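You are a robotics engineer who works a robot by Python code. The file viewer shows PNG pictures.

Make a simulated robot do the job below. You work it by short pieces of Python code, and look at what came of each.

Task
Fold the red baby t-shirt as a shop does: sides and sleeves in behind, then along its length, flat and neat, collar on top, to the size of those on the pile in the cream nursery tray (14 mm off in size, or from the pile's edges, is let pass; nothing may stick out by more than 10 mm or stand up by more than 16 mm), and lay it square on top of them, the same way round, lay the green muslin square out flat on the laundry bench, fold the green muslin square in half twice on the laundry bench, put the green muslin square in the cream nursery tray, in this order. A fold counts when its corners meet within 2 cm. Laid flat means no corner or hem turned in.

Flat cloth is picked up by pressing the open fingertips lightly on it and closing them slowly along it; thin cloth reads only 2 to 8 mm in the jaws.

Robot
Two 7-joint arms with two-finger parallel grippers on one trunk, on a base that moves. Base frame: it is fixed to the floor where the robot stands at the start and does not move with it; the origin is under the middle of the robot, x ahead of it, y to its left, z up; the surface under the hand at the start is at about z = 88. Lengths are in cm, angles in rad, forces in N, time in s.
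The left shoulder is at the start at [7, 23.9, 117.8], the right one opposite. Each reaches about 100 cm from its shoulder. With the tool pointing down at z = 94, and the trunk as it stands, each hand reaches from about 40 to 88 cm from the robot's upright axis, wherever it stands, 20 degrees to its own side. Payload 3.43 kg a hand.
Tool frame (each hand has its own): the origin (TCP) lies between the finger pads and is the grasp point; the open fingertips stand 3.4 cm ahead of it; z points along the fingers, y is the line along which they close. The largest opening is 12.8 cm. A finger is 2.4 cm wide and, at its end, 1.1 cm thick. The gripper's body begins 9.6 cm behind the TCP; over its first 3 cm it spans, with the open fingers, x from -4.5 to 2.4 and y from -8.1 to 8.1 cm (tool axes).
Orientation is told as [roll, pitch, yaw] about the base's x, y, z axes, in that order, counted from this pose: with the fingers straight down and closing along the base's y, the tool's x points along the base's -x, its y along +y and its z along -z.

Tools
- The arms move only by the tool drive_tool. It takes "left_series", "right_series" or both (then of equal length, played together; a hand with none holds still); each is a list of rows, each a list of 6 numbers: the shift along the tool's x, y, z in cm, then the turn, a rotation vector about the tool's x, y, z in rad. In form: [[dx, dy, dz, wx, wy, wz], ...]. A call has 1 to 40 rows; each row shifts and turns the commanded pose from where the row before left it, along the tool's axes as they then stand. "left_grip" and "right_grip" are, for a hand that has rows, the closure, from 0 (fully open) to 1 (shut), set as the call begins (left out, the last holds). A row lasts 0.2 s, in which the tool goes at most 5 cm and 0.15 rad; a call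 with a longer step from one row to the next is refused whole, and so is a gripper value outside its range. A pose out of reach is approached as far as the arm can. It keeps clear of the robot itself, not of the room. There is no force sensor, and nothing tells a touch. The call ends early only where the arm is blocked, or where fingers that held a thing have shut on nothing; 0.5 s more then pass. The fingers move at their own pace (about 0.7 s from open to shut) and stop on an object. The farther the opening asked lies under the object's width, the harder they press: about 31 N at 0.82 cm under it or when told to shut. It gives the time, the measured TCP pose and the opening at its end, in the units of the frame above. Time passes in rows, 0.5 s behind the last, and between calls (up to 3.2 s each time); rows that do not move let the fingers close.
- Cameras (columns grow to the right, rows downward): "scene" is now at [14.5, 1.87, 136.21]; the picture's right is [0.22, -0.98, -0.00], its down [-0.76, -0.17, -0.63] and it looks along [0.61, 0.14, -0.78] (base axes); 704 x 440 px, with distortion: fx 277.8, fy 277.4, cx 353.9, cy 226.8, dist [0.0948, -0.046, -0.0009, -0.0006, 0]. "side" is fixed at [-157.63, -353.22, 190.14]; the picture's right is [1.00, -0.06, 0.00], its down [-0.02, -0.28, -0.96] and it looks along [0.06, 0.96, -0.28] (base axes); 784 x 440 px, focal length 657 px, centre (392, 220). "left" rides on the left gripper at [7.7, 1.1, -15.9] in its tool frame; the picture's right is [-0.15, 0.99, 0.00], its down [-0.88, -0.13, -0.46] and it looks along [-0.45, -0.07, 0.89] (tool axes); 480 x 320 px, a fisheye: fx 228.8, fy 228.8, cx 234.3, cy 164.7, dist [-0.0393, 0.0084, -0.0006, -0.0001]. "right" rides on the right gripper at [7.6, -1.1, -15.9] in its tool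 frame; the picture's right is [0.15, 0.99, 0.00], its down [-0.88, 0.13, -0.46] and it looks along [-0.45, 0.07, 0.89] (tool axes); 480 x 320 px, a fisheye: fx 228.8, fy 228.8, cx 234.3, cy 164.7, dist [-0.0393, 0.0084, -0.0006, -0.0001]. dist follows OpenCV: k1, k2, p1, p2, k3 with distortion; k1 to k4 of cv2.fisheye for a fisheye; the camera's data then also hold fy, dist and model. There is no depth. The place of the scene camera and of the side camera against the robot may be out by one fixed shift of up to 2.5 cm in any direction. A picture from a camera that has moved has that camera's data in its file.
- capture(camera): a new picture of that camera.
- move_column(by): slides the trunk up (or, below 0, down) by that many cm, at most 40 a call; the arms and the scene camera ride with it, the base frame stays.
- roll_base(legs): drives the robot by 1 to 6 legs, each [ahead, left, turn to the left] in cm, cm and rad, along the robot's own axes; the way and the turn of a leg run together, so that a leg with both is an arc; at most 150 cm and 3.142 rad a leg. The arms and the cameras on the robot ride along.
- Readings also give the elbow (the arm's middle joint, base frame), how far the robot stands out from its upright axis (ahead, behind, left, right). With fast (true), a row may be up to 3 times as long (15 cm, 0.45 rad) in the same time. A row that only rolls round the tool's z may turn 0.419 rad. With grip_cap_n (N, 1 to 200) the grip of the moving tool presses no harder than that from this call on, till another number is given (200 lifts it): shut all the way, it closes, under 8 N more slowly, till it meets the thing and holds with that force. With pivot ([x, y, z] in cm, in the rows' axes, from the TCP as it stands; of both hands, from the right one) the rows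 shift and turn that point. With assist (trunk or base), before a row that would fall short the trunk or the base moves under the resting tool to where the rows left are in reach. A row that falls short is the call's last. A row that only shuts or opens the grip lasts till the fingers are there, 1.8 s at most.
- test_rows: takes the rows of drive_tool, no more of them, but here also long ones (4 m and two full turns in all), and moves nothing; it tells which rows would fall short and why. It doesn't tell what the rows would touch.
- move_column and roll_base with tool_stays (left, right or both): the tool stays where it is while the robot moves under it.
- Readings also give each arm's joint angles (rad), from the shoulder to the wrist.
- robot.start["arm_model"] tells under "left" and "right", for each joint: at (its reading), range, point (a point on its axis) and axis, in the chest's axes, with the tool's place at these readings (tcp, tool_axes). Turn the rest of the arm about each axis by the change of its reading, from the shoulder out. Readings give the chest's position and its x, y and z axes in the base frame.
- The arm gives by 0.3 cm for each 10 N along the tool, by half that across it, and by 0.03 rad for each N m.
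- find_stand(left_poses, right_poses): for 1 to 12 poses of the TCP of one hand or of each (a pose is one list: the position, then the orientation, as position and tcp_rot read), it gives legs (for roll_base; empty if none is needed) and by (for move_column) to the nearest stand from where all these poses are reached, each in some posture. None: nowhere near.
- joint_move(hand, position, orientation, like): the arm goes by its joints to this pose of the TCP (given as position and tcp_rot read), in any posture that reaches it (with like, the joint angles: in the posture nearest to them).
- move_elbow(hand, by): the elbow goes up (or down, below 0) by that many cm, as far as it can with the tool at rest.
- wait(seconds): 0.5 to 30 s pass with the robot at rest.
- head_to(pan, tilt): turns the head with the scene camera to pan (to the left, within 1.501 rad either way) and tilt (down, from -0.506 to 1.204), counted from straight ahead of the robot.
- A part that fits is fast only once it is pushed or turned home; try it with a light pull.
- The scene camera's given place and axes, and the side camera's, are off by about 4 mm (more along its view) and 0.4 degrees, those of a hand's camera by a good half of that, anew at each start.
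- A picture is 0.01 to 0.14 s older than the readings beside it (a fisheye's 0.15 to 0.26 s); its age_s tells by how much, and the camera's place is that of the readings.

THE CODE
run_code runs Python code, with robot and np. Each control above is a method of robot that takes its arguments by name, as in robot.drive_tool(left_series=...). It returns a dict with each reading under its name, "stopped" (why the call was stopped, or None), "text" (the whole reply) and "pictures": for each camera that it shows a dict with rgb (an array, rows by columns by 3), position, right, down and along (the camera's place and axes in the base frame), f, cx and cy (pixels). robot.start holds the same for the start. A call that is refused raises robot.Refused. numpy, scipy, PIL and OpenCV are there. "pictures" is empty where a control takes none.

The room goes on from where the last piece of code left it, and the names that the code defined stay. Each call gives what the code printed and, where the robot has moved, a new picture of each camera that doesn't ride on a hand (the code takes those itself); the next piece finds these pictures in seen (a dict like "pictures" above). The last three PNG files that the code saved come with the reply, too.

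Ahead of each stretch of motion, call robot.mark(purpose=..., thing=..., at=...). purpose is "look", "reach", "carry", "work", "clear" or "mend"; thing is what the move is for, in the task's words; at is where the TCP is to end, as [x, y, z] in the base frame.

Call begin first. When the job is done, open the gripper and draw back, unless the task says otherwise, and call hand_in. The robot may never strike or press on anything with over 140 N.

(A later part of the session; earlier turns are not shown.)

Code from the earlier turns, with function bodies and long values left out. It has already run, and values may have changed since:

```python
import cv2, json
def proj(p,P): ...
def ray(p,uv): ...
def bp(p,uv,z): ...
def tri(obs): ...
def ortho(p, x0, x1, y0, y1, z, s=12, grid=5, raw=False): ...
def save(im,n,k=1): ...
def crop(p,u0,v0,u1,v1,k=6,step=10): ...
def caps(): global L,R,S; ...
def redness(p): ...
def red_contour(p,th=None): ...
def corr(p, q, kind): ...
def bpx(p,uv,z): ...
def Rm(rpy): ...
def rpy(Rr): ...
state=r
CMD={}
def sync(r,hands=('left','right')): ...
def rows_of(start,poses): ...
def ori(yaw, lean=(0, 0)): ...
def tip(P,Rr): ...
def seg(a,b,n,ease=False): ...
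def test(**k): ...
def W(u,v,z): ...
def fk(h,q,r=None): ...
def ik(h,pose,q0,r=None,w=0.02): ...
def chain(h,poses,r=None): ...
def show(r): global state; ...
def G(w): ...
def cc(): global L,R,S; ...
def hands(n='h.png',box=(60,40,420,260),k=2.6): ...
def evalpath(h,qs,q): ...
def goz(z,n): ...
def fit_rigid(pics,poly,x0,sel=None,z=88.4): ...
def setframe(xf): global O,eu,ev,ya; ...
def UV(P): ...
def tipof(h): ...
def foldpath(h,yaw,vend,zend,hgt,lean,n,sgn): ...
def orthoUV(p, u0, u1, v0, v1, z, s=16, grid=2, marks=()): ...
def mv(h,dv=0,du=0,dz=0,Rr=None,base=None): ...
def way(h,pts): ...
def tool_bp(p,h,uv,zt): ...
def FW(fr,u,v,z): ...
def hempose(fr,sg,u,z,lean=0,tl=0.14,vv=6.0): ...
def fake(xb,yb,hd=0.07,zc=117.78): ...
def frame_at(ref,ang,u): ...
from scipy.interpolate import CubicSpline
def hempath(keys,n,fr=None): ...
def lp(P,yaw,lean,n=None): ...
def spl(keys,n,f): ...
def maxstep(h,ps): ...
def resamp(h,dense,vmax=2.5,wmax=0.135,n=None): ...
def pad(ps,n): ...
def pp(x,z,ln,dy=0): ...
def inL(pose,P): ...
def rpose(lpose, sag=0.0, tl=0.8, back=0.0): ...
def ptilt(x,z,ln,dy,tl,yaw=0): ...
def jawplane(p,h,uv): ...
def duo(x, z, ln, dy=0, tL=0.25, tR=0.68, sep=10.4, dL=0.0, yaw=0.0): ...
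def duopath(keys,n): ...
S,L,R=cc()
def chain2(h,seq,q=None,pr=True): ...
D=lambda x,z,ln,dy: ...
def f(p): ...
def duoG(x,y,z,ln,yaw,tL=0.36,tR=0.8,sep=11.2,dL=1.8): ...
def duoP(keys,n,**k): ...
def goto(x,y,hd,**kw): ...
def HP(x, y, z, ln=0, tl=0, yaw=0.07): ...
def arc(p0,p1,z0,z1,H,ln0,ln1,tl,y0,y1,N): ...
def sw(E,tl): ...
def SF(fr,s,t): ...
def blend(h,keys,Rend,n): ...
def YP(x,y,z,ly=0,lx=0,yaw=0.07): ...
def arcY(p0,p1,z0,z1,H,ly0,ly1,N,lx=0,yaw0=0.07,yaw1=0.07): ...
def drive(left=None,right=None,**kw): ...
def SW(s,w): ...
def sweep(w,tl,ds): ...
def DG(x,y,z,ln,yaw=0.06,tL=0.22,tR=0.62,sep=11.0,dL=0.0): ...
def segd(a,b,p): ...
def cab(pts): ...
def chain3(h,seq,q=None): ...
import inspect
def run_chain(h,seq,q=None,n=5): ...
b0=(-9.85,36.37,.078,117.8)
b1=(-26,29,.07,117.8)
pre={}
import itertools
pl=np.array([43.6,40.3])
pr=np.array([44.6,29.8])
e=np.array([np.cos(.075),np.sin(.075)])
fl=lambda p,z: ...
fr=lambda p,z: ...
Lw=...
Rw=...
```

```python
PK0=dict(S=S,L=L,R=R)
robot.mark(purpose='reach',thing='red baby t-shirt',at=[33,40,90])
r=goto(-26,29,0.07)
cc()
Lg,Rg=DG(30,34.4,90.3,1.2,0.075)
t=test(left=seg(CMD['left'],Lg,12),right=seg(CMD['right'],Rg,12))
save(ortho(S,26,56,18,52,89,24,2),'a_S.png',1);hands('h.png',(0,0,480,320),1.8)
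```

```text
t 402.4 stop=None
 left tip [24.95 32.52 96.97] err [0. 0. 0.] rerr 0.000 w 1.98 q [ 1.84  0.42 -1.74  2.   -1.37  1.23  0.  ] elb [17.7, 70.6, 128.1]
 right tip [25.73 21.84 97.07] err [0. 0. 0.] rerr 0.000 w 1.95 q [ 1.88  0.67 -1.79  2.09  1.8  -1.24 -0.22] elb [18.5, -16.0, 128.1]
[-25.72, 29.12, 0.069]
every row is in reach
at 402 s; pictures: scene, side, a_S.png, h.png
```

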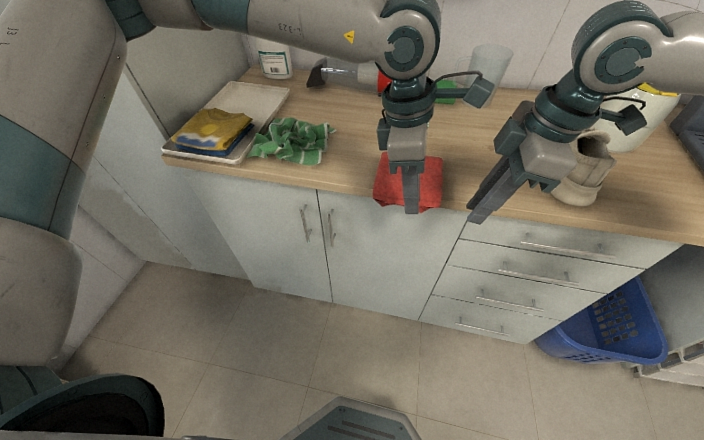

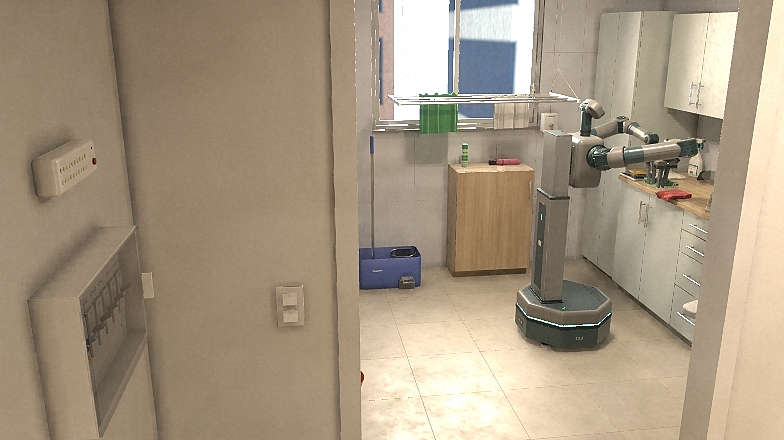

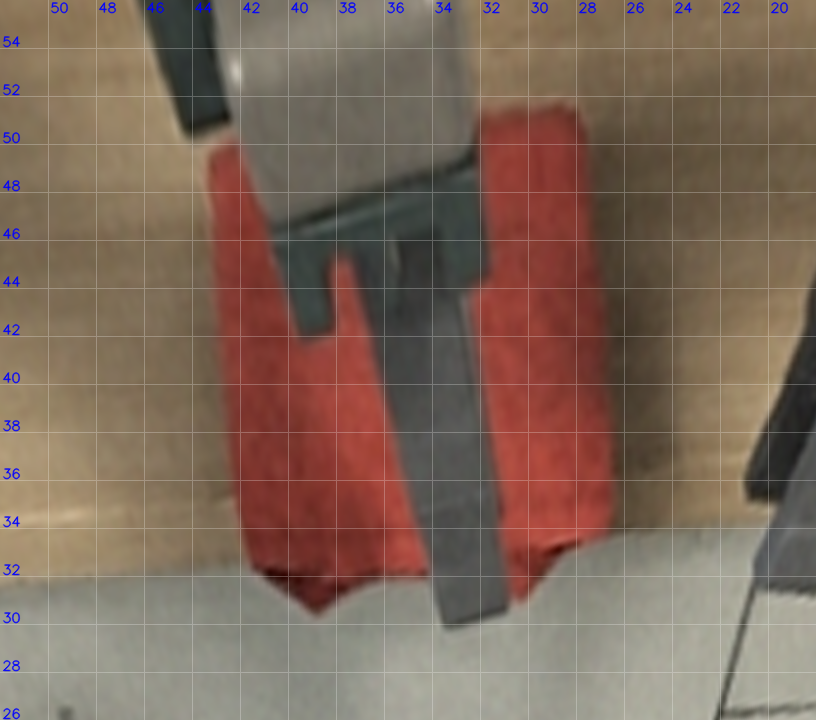

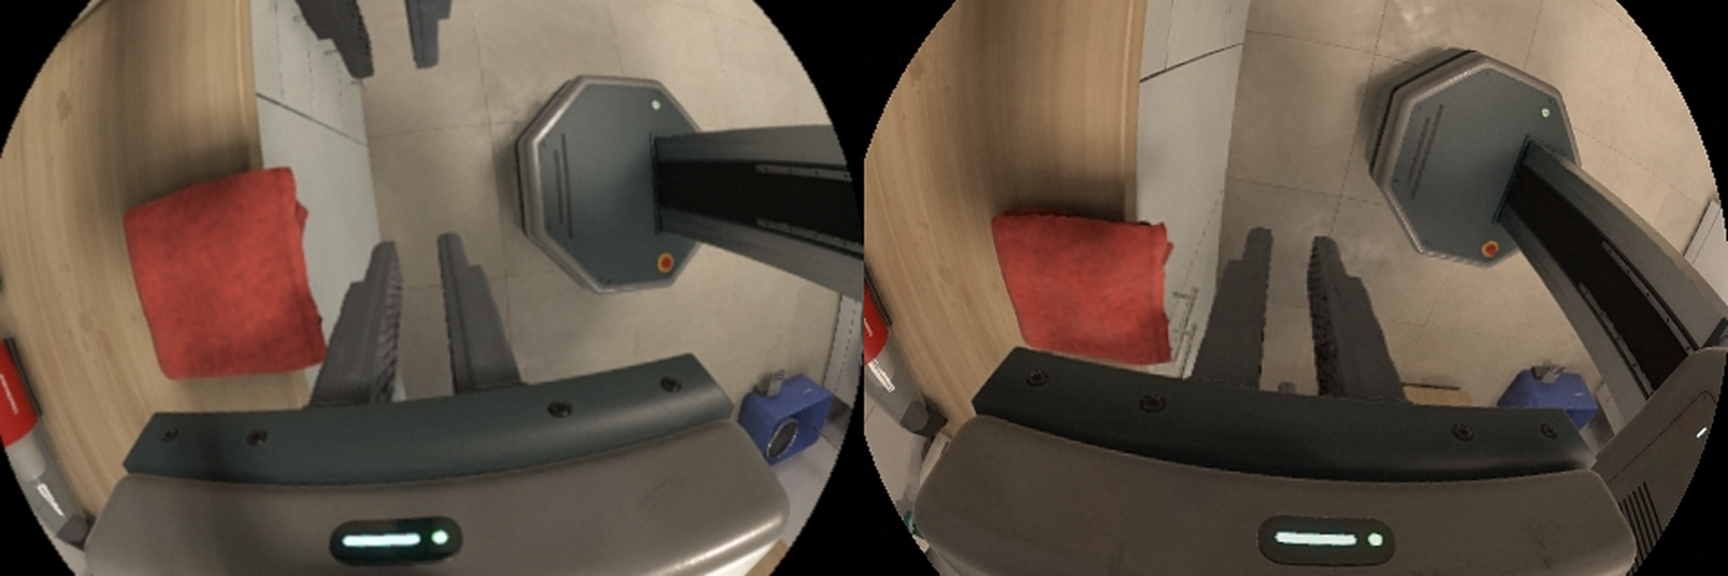

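```python
robot.mark(purpose='reach',thing='red baby t-shirt',at=[26,39,90.7])
Lg,Rg=DG(29.5,34.1,89.3,1.2,0.075)
Lw=seg(CMD['left'],Lg,13,ease=True) if 'ease' in inspect.signature(seg).parameters else seg(CMD['left'],Lg,13)
Rw=seg(CMD['right'],Rg,13,ease=True)
t=test(left=Lw,right=Rw)
if 'every row' in t['text']:
    drive(left=Lw,right=Rw,lw=6.5,rw=6.5,grip_cap_n=200)
cc();hands('h.png',(0,0,480,320),1.9);save(S['rgb'],'a_scene.png',2)
```

```text
every row is in reach
t 406.3 stop=None
 left tip [29.07 39.56 89.35] err [-0.01 -0.02  0.07] rerr 0.004 w 6.53 q [ 1.75 -0.14 -2.42  2.3  -2.44  2.    1.22] elb [22.0, 48.3, 123.1]
 right tip [29.92 28.63 89.39] err [0.   0.02 0.08] rerr 0.004 w 6.53 q [ 1.16  0.81 -1.85  2.4  -0.37 -1.    0.22] elb [13.5, -21.3, 104.6]
at 406 s; pictures: scene, side, h.png, a_scene.png
```

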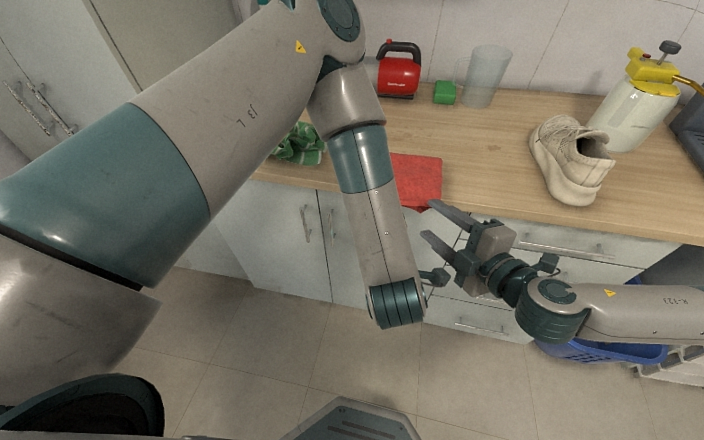

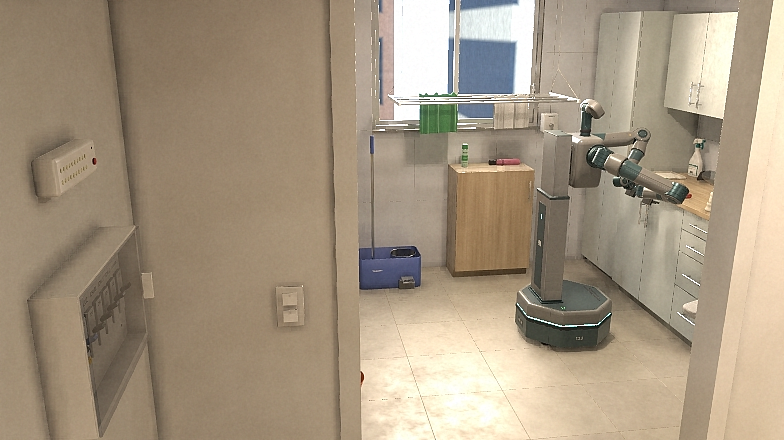

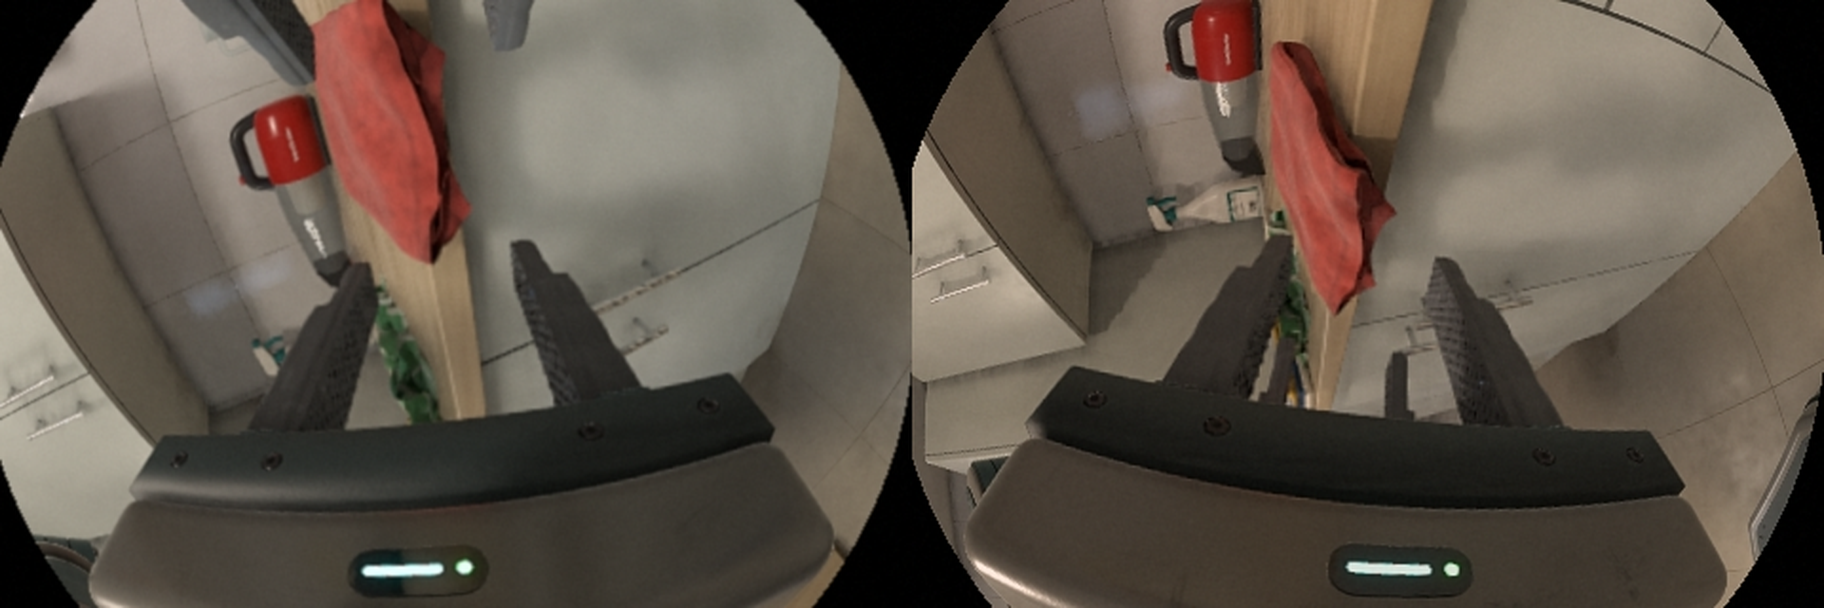

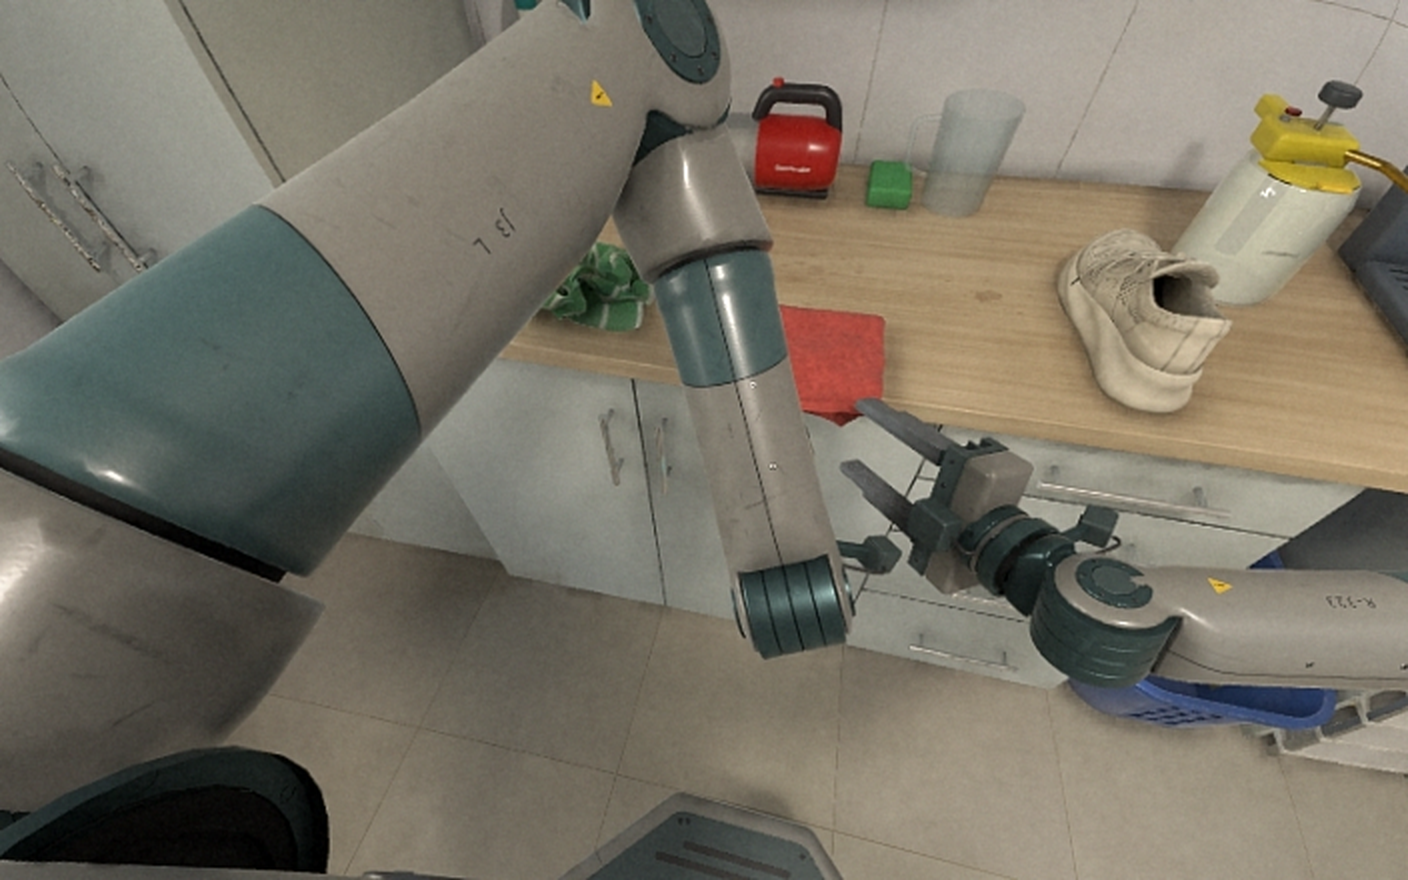

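```python
save(crop(L,160,0,290,150,7),'l.png');save(crop(R,170,10,300,175,7),'r.png')
PK1=dict(S=S,L=L,R=R)
print(L['position'],R['position'])
```

```text
[13.447 26.586 94.488] [21.156 10.529 94.711]
at 406 s; pictures: l.png, r.png
```

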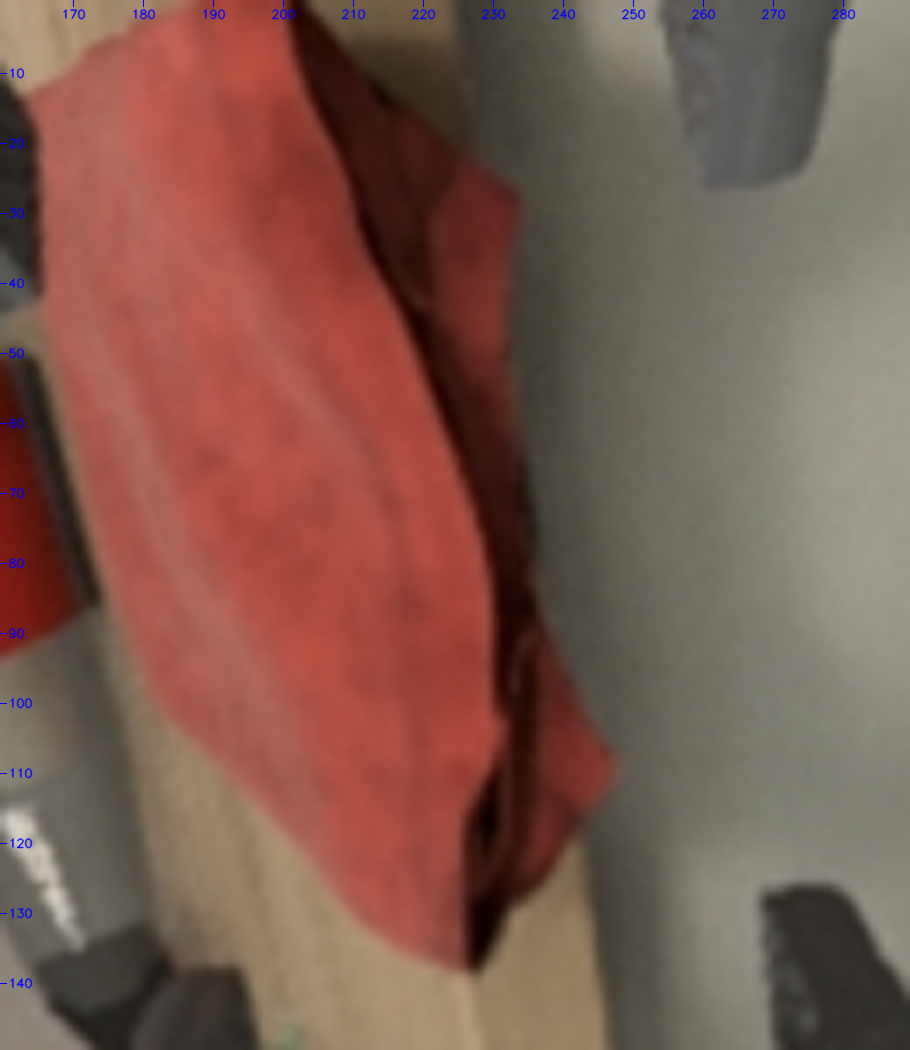

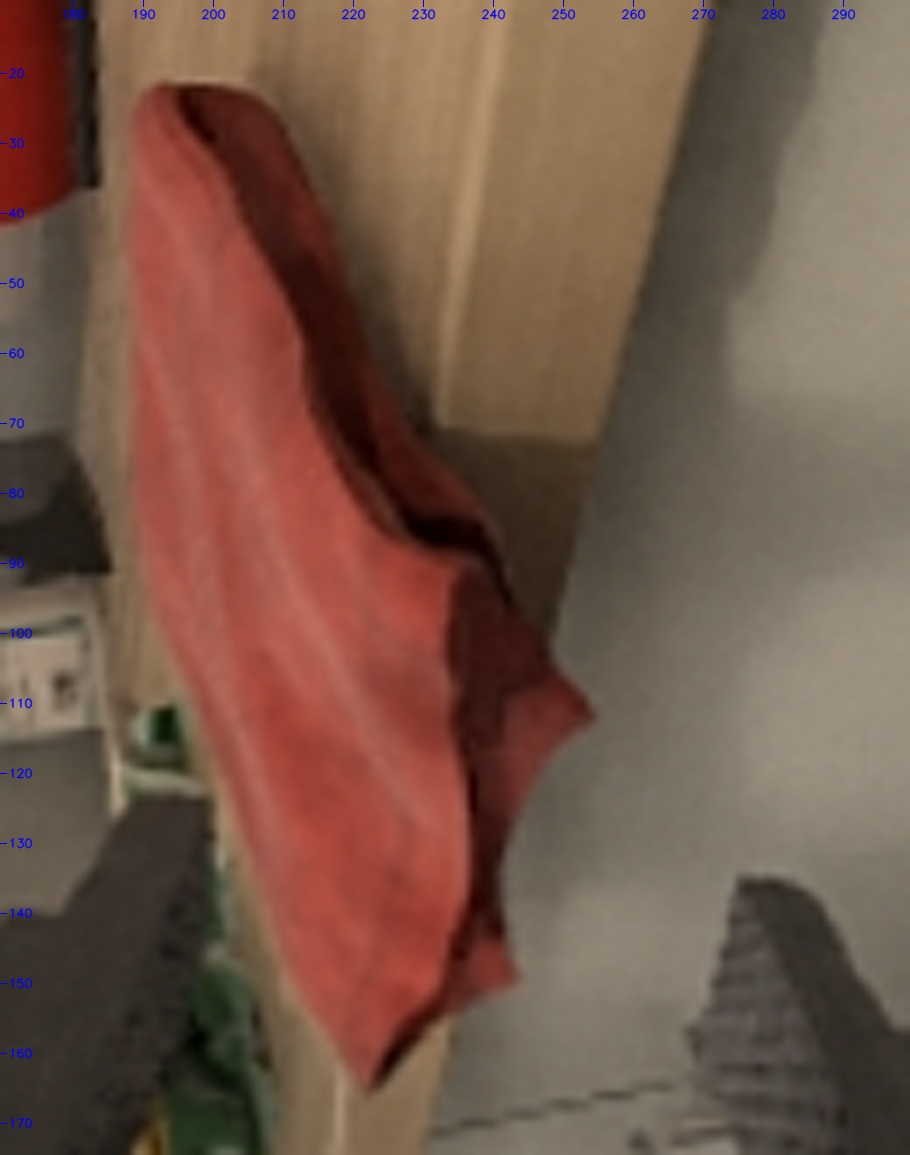

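```python
print('collar L',tri([(L,(247.5,109.5)),(R,(243.5,149.5))]))
print('collar R',tri([(L,(233.5,27)),(R,(254.5,112))]))
print('hem L',tri([(L,(226.5,138.5)),(R,(222.5,165.5))]))
# project candidates
for nm,P in dict(hemR=(33.9,26.8,89.6),shR=(35,27.8,88.2),shL=(33.6,41.3,88),edge20=(37.8,20,88),edge25=(37.4,25,88),edge45=(35.9,45,88)).items():
    print(nm,np.round(proj(L,np.array(P,float))),np.round(proj(R,np.array(P,float))))
for uv in [(241,0),(236,40),(232,68),(218,170)]: print('R edge',np.round(bp(R,uv,87.9),2))
for uv in [(228.5,145),(231,165)]: print('L edge',np.round(bp(L,uv,87.9),2))
S0=PK0['S'];L0=PK0['L'];R0=PK0['R']
save(np.hstack([ortho(L0,28,56,22,48,89.4,24,2),ortho(R0,28,56,22,48,89.4,24,2)]),'o.png')
save(ortho(L0,28,56,16,54,88,24,2),'o2.png')
```

```text
collar L (array([34.02, 39.61, 85.46]), [array([-0.9,  0.3]), array([0.8, 0. ])])
collar R (array([33.89, 30.  , 86.03]), [array([-0.8,  0.2]), array([0.7, 0. ])])
hem L (array([33.11, 41.84, 88.68]), [array([-0.5,  0.2]), array([ 0.4, -0. ])])
hemR [190.   2.] [226.  97.]
shR [204.   9.] [236.  93.]
shL [229. 131.] [227. 160.]
edge20 [187. -55.] [243.  13.]
edge25 [195. -15.] [236.  57.]
edge45 [226. 145.] [221. 157.]
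R edge [[39.04 19.27 87.9 ]]
R edge [[38.39 23.53 87.9 ]]
R edge [[38.05 27.12 87.9 ]]
R edge [[36.25 51.98 87.9 ]]
L edge [[35.11 44.49 87.9 ]]
L edge [[35.49 48.32 87.9 ]]
at 406 s; pictures: o.png, o2.png
```

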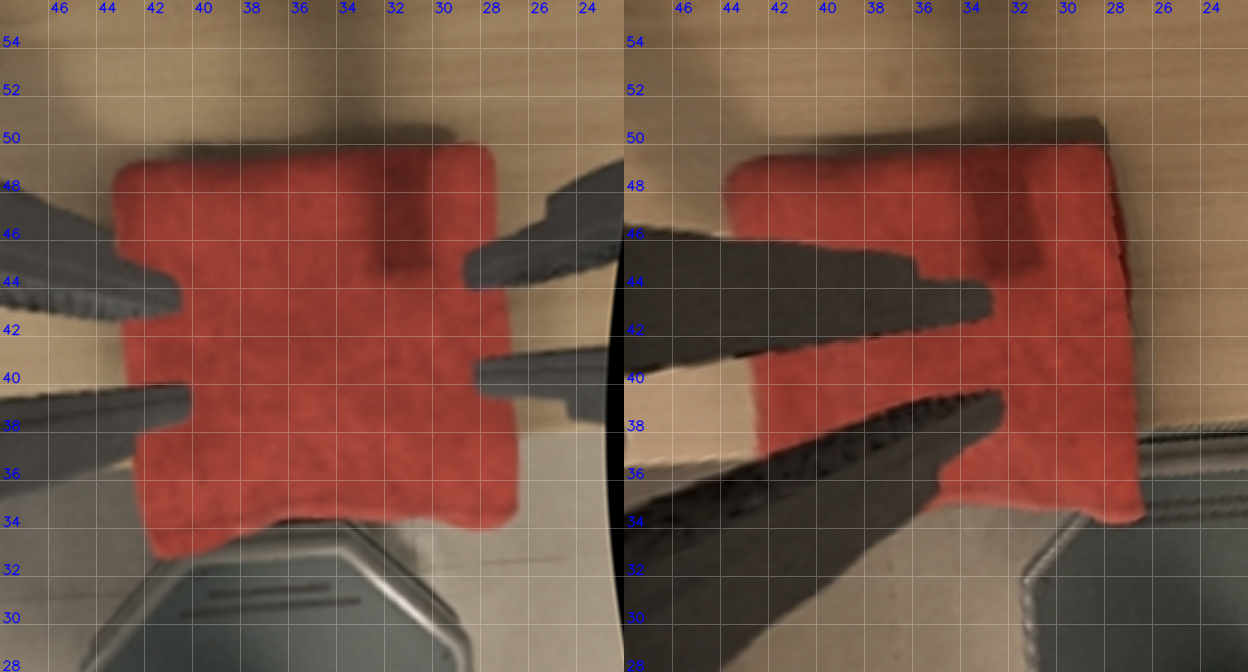

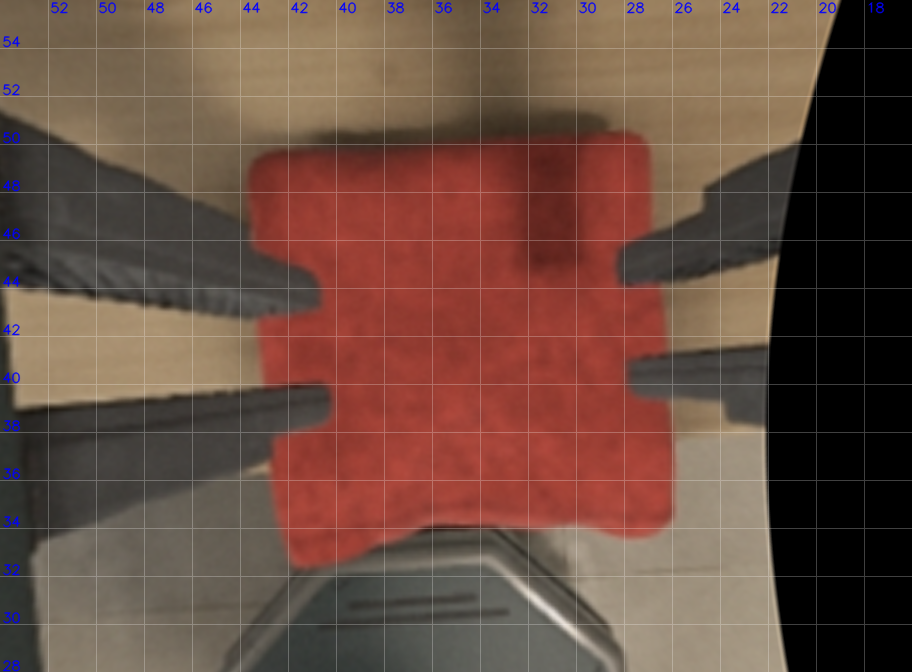

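```python
def hit_y(p,uv,y):
    d=ray(p,uv);d=np.array(d).reshape(-1)[-3:];o=np.array(p['position']);return o+d*(y-o[1])/d[1]
for uv in [(200,30),(213,60),(216,72),(226,86),(233,89),(223,60),(230,73),(238,82),(241,88)]: print(uv,np.round(hit_y(R,uv,26.9),2))
LN=1.2;W0=8.0
def SG(xl,zl,w=W0,ln=LN,yc=34.7):
    return DG(xl+w/2*np.cos(ln),yc+0.075*(xl+w/2*np.cos(ln)-36),zl+w/2*np.sin(ln),ln,0.075,sep=11.4)
def two(keys,n,f):
    K=np.array(keys,float);s=np.linspace(0,1,len(K));cs=CubicSpline(s,K,bc_type='natural')
    o=[f(*p) for p in cs(np.linspace(0,1,n+1)[1:])];return [a for a,b in o],[b for a,b in o]
Lw,Rw=two([(28.05,85.6),(30.3,84.4),(33.3,84.1),(35.6,84.2)],8,SG)
t=test(left=Lw,right=Rw)
if 'every row' in t['text']:
    drive(left=Lw,right=Rw,lw=W0,rw=W0,grip_cap_n=200)
cc();hands('h.png',(130,20,350,220),4)
```

```text
(200, 30) [45.67 26.9  90.03]
(213, 60) [39.4  26.9  89.68]
(216, 72) [37.47 26.9  89.78]
(226, 86) [35.37 26.9  89.26]
(233, 89) [34.88 26.9  88.69]
(223, 60) [39.24 26.9  88.61]
(230, 73) [37.11 26.9  88.4 ]
(238, 82) [35.73 26.9  87.94]
(241, 88) [34.9  26.9  87.87]
every row is in reach
t 408.4 stop=None
 left tip [36.55 40.39 87.92] err [-0.07 -0.08 -0.02] rerr 0.005 w 8.03 q [ 1.78 -0.08 -2.48  2.13 -2.54  1.8   1.1 ] elb [22.1, 50.9, 124.2]
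 right tip [37.43 29.14 87.96] err [-0.05  0.05  0.03] rerr 0.002 w 8.03 q [ 1.21  0.78 -1.82  2.19 -0.33 -0.82  0.27] elb [14.9, -20.2, 105.7]
at 408 s; pictures: scene, side, h.png
```

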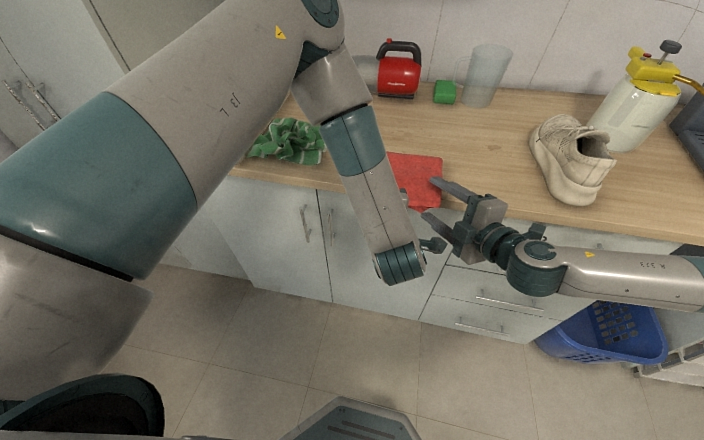

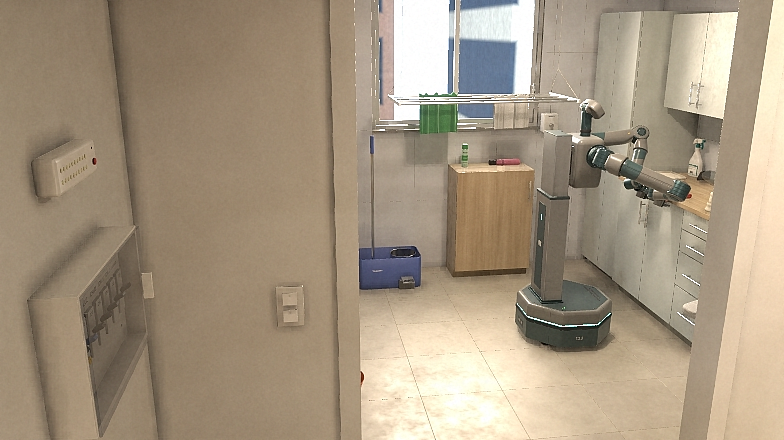

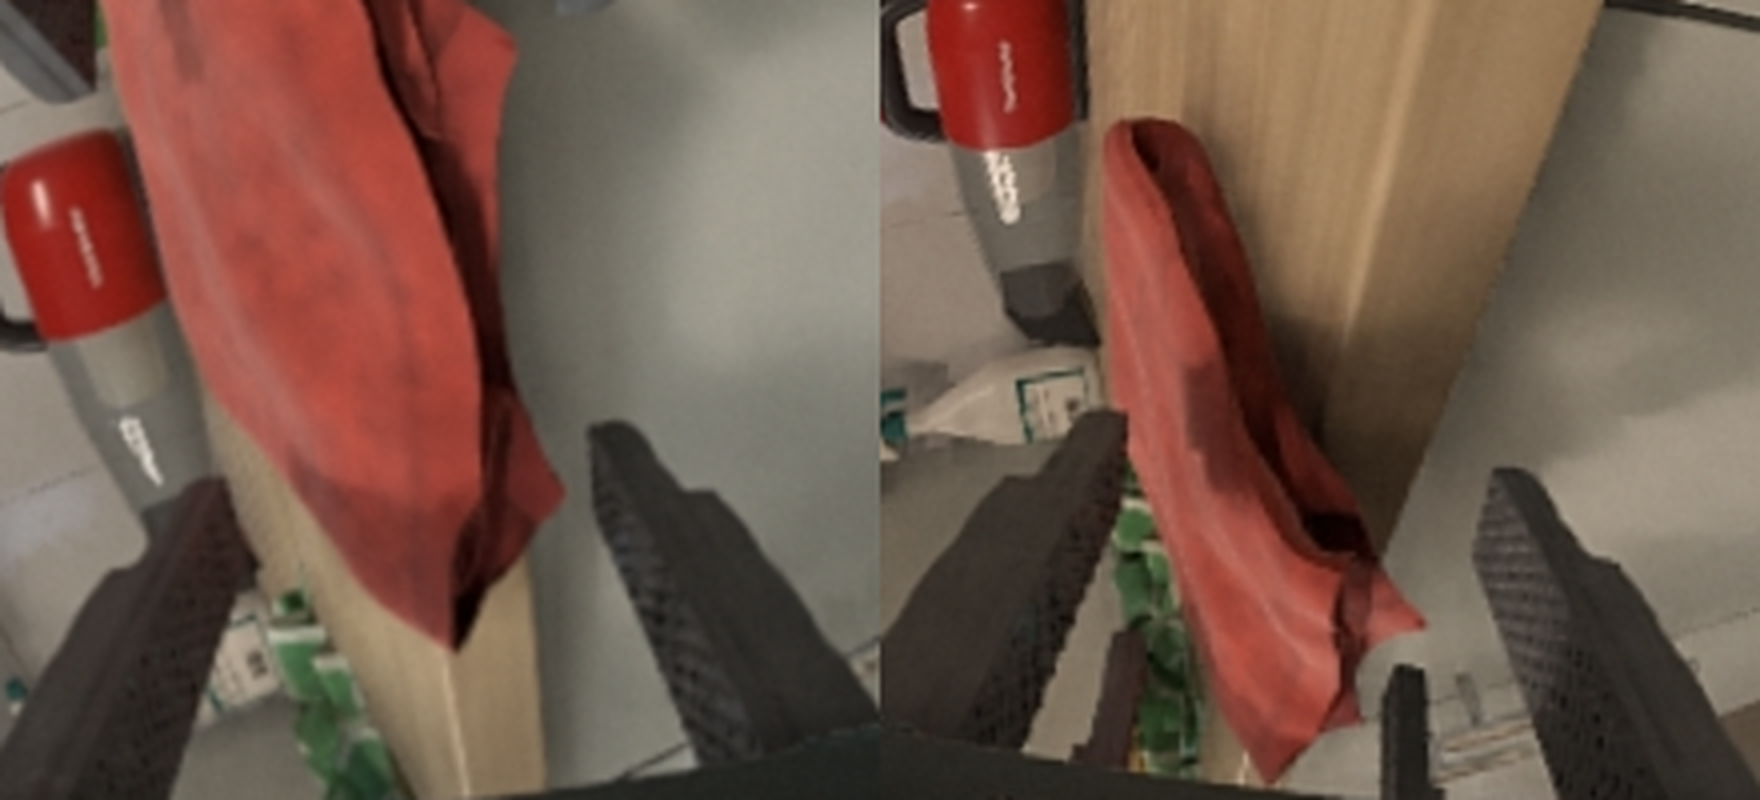

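```python
def rd(p,uv): return np.array(ray(p,uv)).reshape(-1)[-3:]
def line2(pa,ua,pb,ub):
    na=np.cross(rd(pa,ua[0]),rd(pa,ua[1]));nb=np.cross(rd(pb,ub[0]),rd(pb,ub[1]))
    out=[]
    for y in (25,30,40):
        A=np.array([na,nb,[0,1,0]]);out.append(np.linalg.solve(A,[na@pa['position'],nb@pb['position'],y]))
    return np.round(out,2)
print(line2(PK1['R'],[(241,0),(232,68)],R,[(265,32.5),(246.3,102.5)]))
fL=lambda u,v:(130+u/4-.5,20+v/4-.5);fR=lambda u,v:(130+(u-880)/4-.5,20+v/4-.5)
print('collarL',tri([(L,fL(566,493)),(R,fR(1362,720)),(PK1['L'],(247.5,109.5)),(PK1['R'],(243.5,149.5))]))
print('collarR',tri([(L,fL(518,45)),(R,fR(1426,625)),(PK1['L'],(233.5,27)),(PK1['R'],(254.5,112))]))
print('hemL',tri([(L,fL(456,652)),(R,fR(1272,785)),(PK1['L'],(226.5,138.5))]))
print('hemR',tri([(R,fR(1345,570)),(PK1['R'],(233.5,90))]))
print('shR',tri([(R,fR(1370,555)),(PK1['R'],(241,88))]))
for uv in [fL(450,680),fL(465,790)]: print('L edge',np.round(bp(L,uv,87.9),2))
PK2=dict(S=S,L=L,R=R)
```

```text
[[37.52 25.   88.19]
 [38.19 30.   87.72]
 [39.52 40.   86.79]]
collarL (array([34.07, 39.62, 85.44]), [array([-1.2,  0.7]), array([0.8, 0.2]), array([-0.9,  0.1]), array([ 0.8, -0.2])])
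collarR (array([34.01, 30.08, 85.96]), [array([-1.4, -0.2]), array([0.8, 0.7]), array([-0.6,  0.7]), array([ 0.8, -0.5])])
hemL (array([33.06, 41.82, 88.63]), [array([-0.3, -0.1]), array([0.2, 0. ]), array([0. , 0.1])])
hemR (array([34.51, 26.61, 88.66]), [array([-1.5,  0.3]), array([ 1.2, -0.2])])
shR (array([34.75, 26.73, 87.94]), [array([-0.1,  0. ]), array([ 0.1, -0. ])])
L edge [[35.8  46.09 87.9 ]]
L edge [[35.84 51.57 87.9 ]]
at 408 s; pictures: none, as the robot has not moved
```

```python
robot.mark(purpose='reach',thing='red baby t-shirt',at=[34,39.7,92.8])
Lw,Rw=two([(35.6,84.2),(35.5,85.1),(34.9,86.2),(34.5,87.3),(34.4,88.2),(35.2,88.1),(36.05,87.85)],15,SG)
drive(left=Lw,right=Rw)
cc();hands('h.png',(130,20,350,220),4)
```

```text
t 411.7 stop=None
 left tip [37.02 40.47 91.65] err [-0.05 -0.03  0.06] rerr 0.006 w 8.03 q [ 1.86 -0.05 -2.43  2.17 -2.5   1.78  1.07] elb [21.5, 51.8, 127.8]
 right tip [37.92 29.12 91.69] err [-0.02  0.    0.1 ] rerr 0.005 w 8.03 q [ 1.3   0.79 -1.82  2.24 -0.23 -0.83  0.25] elb [15.6, -20.5, 108.4]
at 412 s; pictures: scene, side, h.png
```

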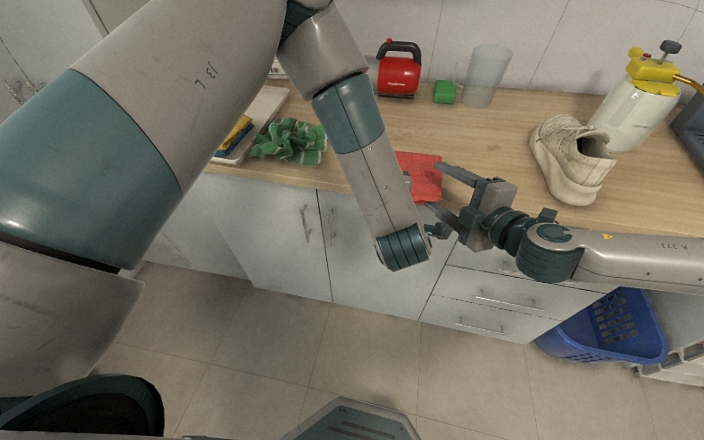

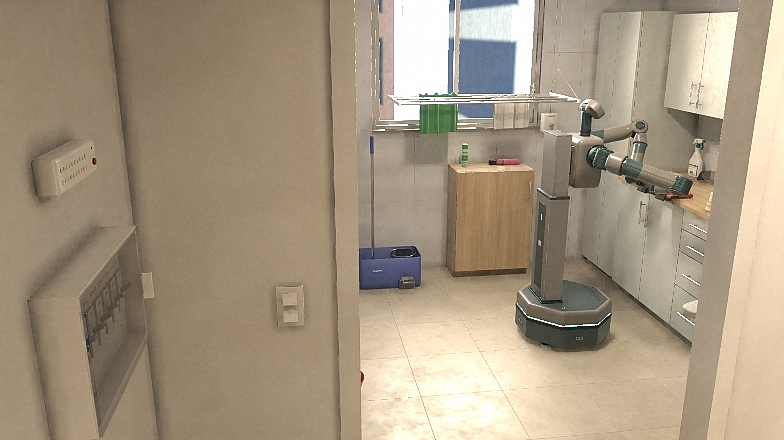

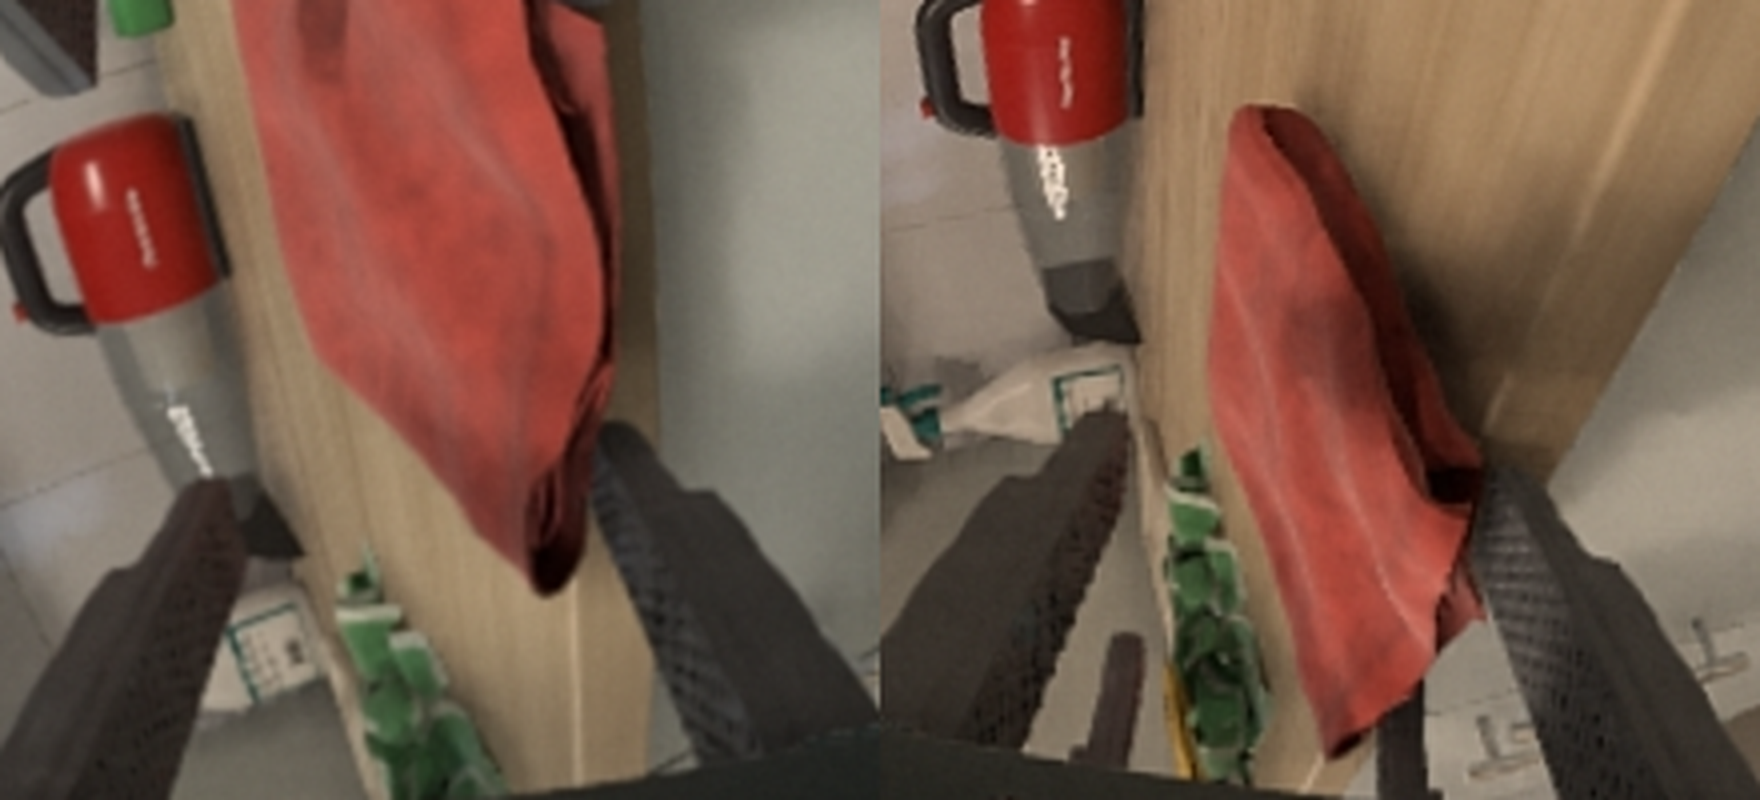

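```python
save(crop(L,230,70,310,180,10),'l.png');save(crop(R,225,100,310,220,9),'r.png')
print('hemL',tri([(L,fL(540,597)),(R,fR(1335,757))]))
print('fold R now',hit_y(R,fR(1250,105),27.6),' before',hit_y(PK2['R'],fR(1135,120),27.6))
save(np.hstack([ortho(PK1['S'],26,56,18,42,89.5,24,2),ortho(S,26,56,18,42,89.5,24,2)]),'o.png')
```

```text
hemL (array([33.99, 41.83, 90.  ]), [array([ 0.4, -0.1]), array([-0.3,  0. ])])
fold R now [50.061 27.6   90.325]  before [49.375 27.6   89.997]
at 412 s; pictures: l.png, r.png, o.png
```

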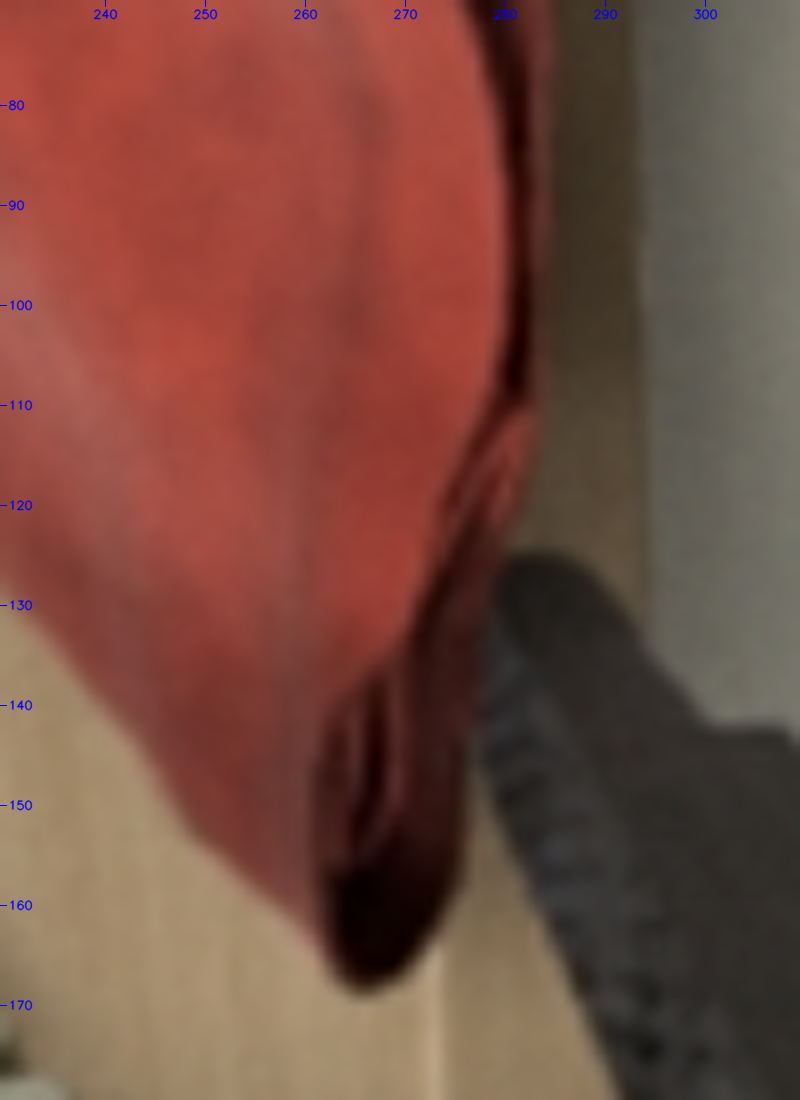

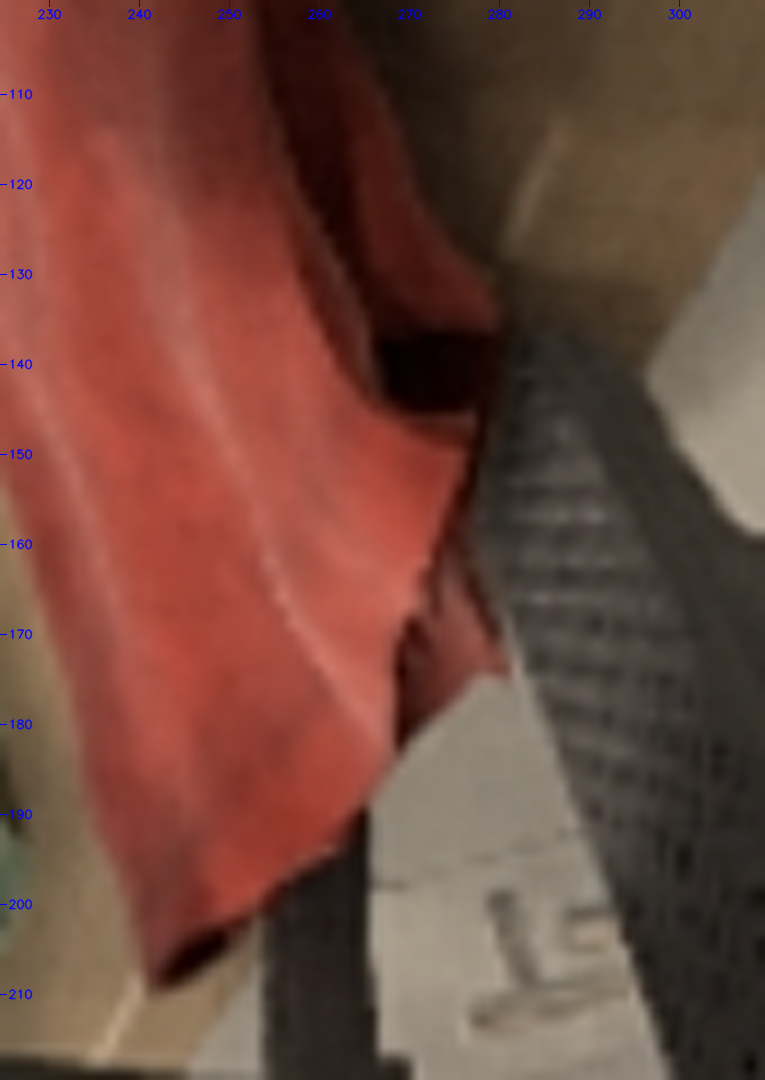

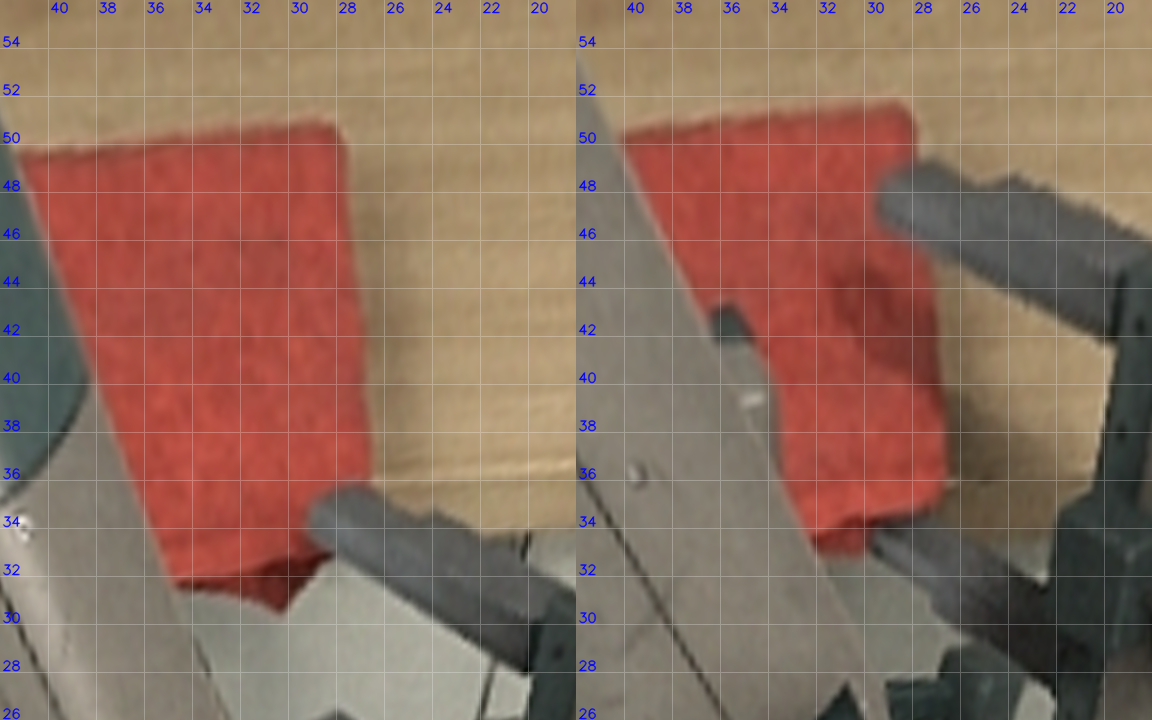

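```python
def fingerbox(h,w,side):
    P,Rr=CMD[h];t=P+3.4*Rr[:,2]
    s=np.sign(Rr[2,1])*side  # side=-1: lower finger
    return [t+s*w/2*Rr[:,1]+a*1.2*Rr[:,0]-d*Rr[:,2] for a,d in ((1,4),(1,0),(-1,0),(-1,4))]
def draw(p,box,k,polys,pts={}):
    im=crop(p,*box,k)
    f=lambda P:tuple(np.round((proj(p,np.array(P,float))-np.array(box[:2])+.5)*k).astype(int).tolist())
    for pl in polys:
        for a,b in zip(pl,pl[1:]): cv2.line(im,f(a),f(b),(0,255,255),1)
    for n,P in pts.items():
        cv2.circle(im,f(P),3,(0,255,0),-1);cv2.putText(im,n,f(P),0,.5,(255,255,0),1)
    return im
fb=[fingerbox('left',8.03,-1),fingerbox('right',8.03,-1)];print(np.round(fb,1))
pts={'a':(33,39.6,88.9),'b':(34,39.6,88.5),'c':(35,39.6,88.2),'s':(34.6,41.8,88.5),'r':(34.5,30.1,87.5)}
g=lambda im:(255*(im/255.)**0.6).astype(np.uint8)
save(g(draw(L,(240,90,320,185),11,fb,pts)),'l.png');save(g(draw(R,(230,120,310,230),10,fb,pts)),'r.png')
save(g(crop(L,240,0,320,100,10)),'l2.png')
```

```text
[[[32.4 38.1 89.2]
  [36.  39.2 87.7]
  [35.3 41.5 87.9]
  [31.7 40.4 89.3]]

 [[34.3 25.5 88.8]
  [37.2 28.1 87.6]
  [35.8 29.9 88.1]
  [32.9 27.4 89.3]]]
at 412 s; pictures: l.png, r.png, l2.png
```

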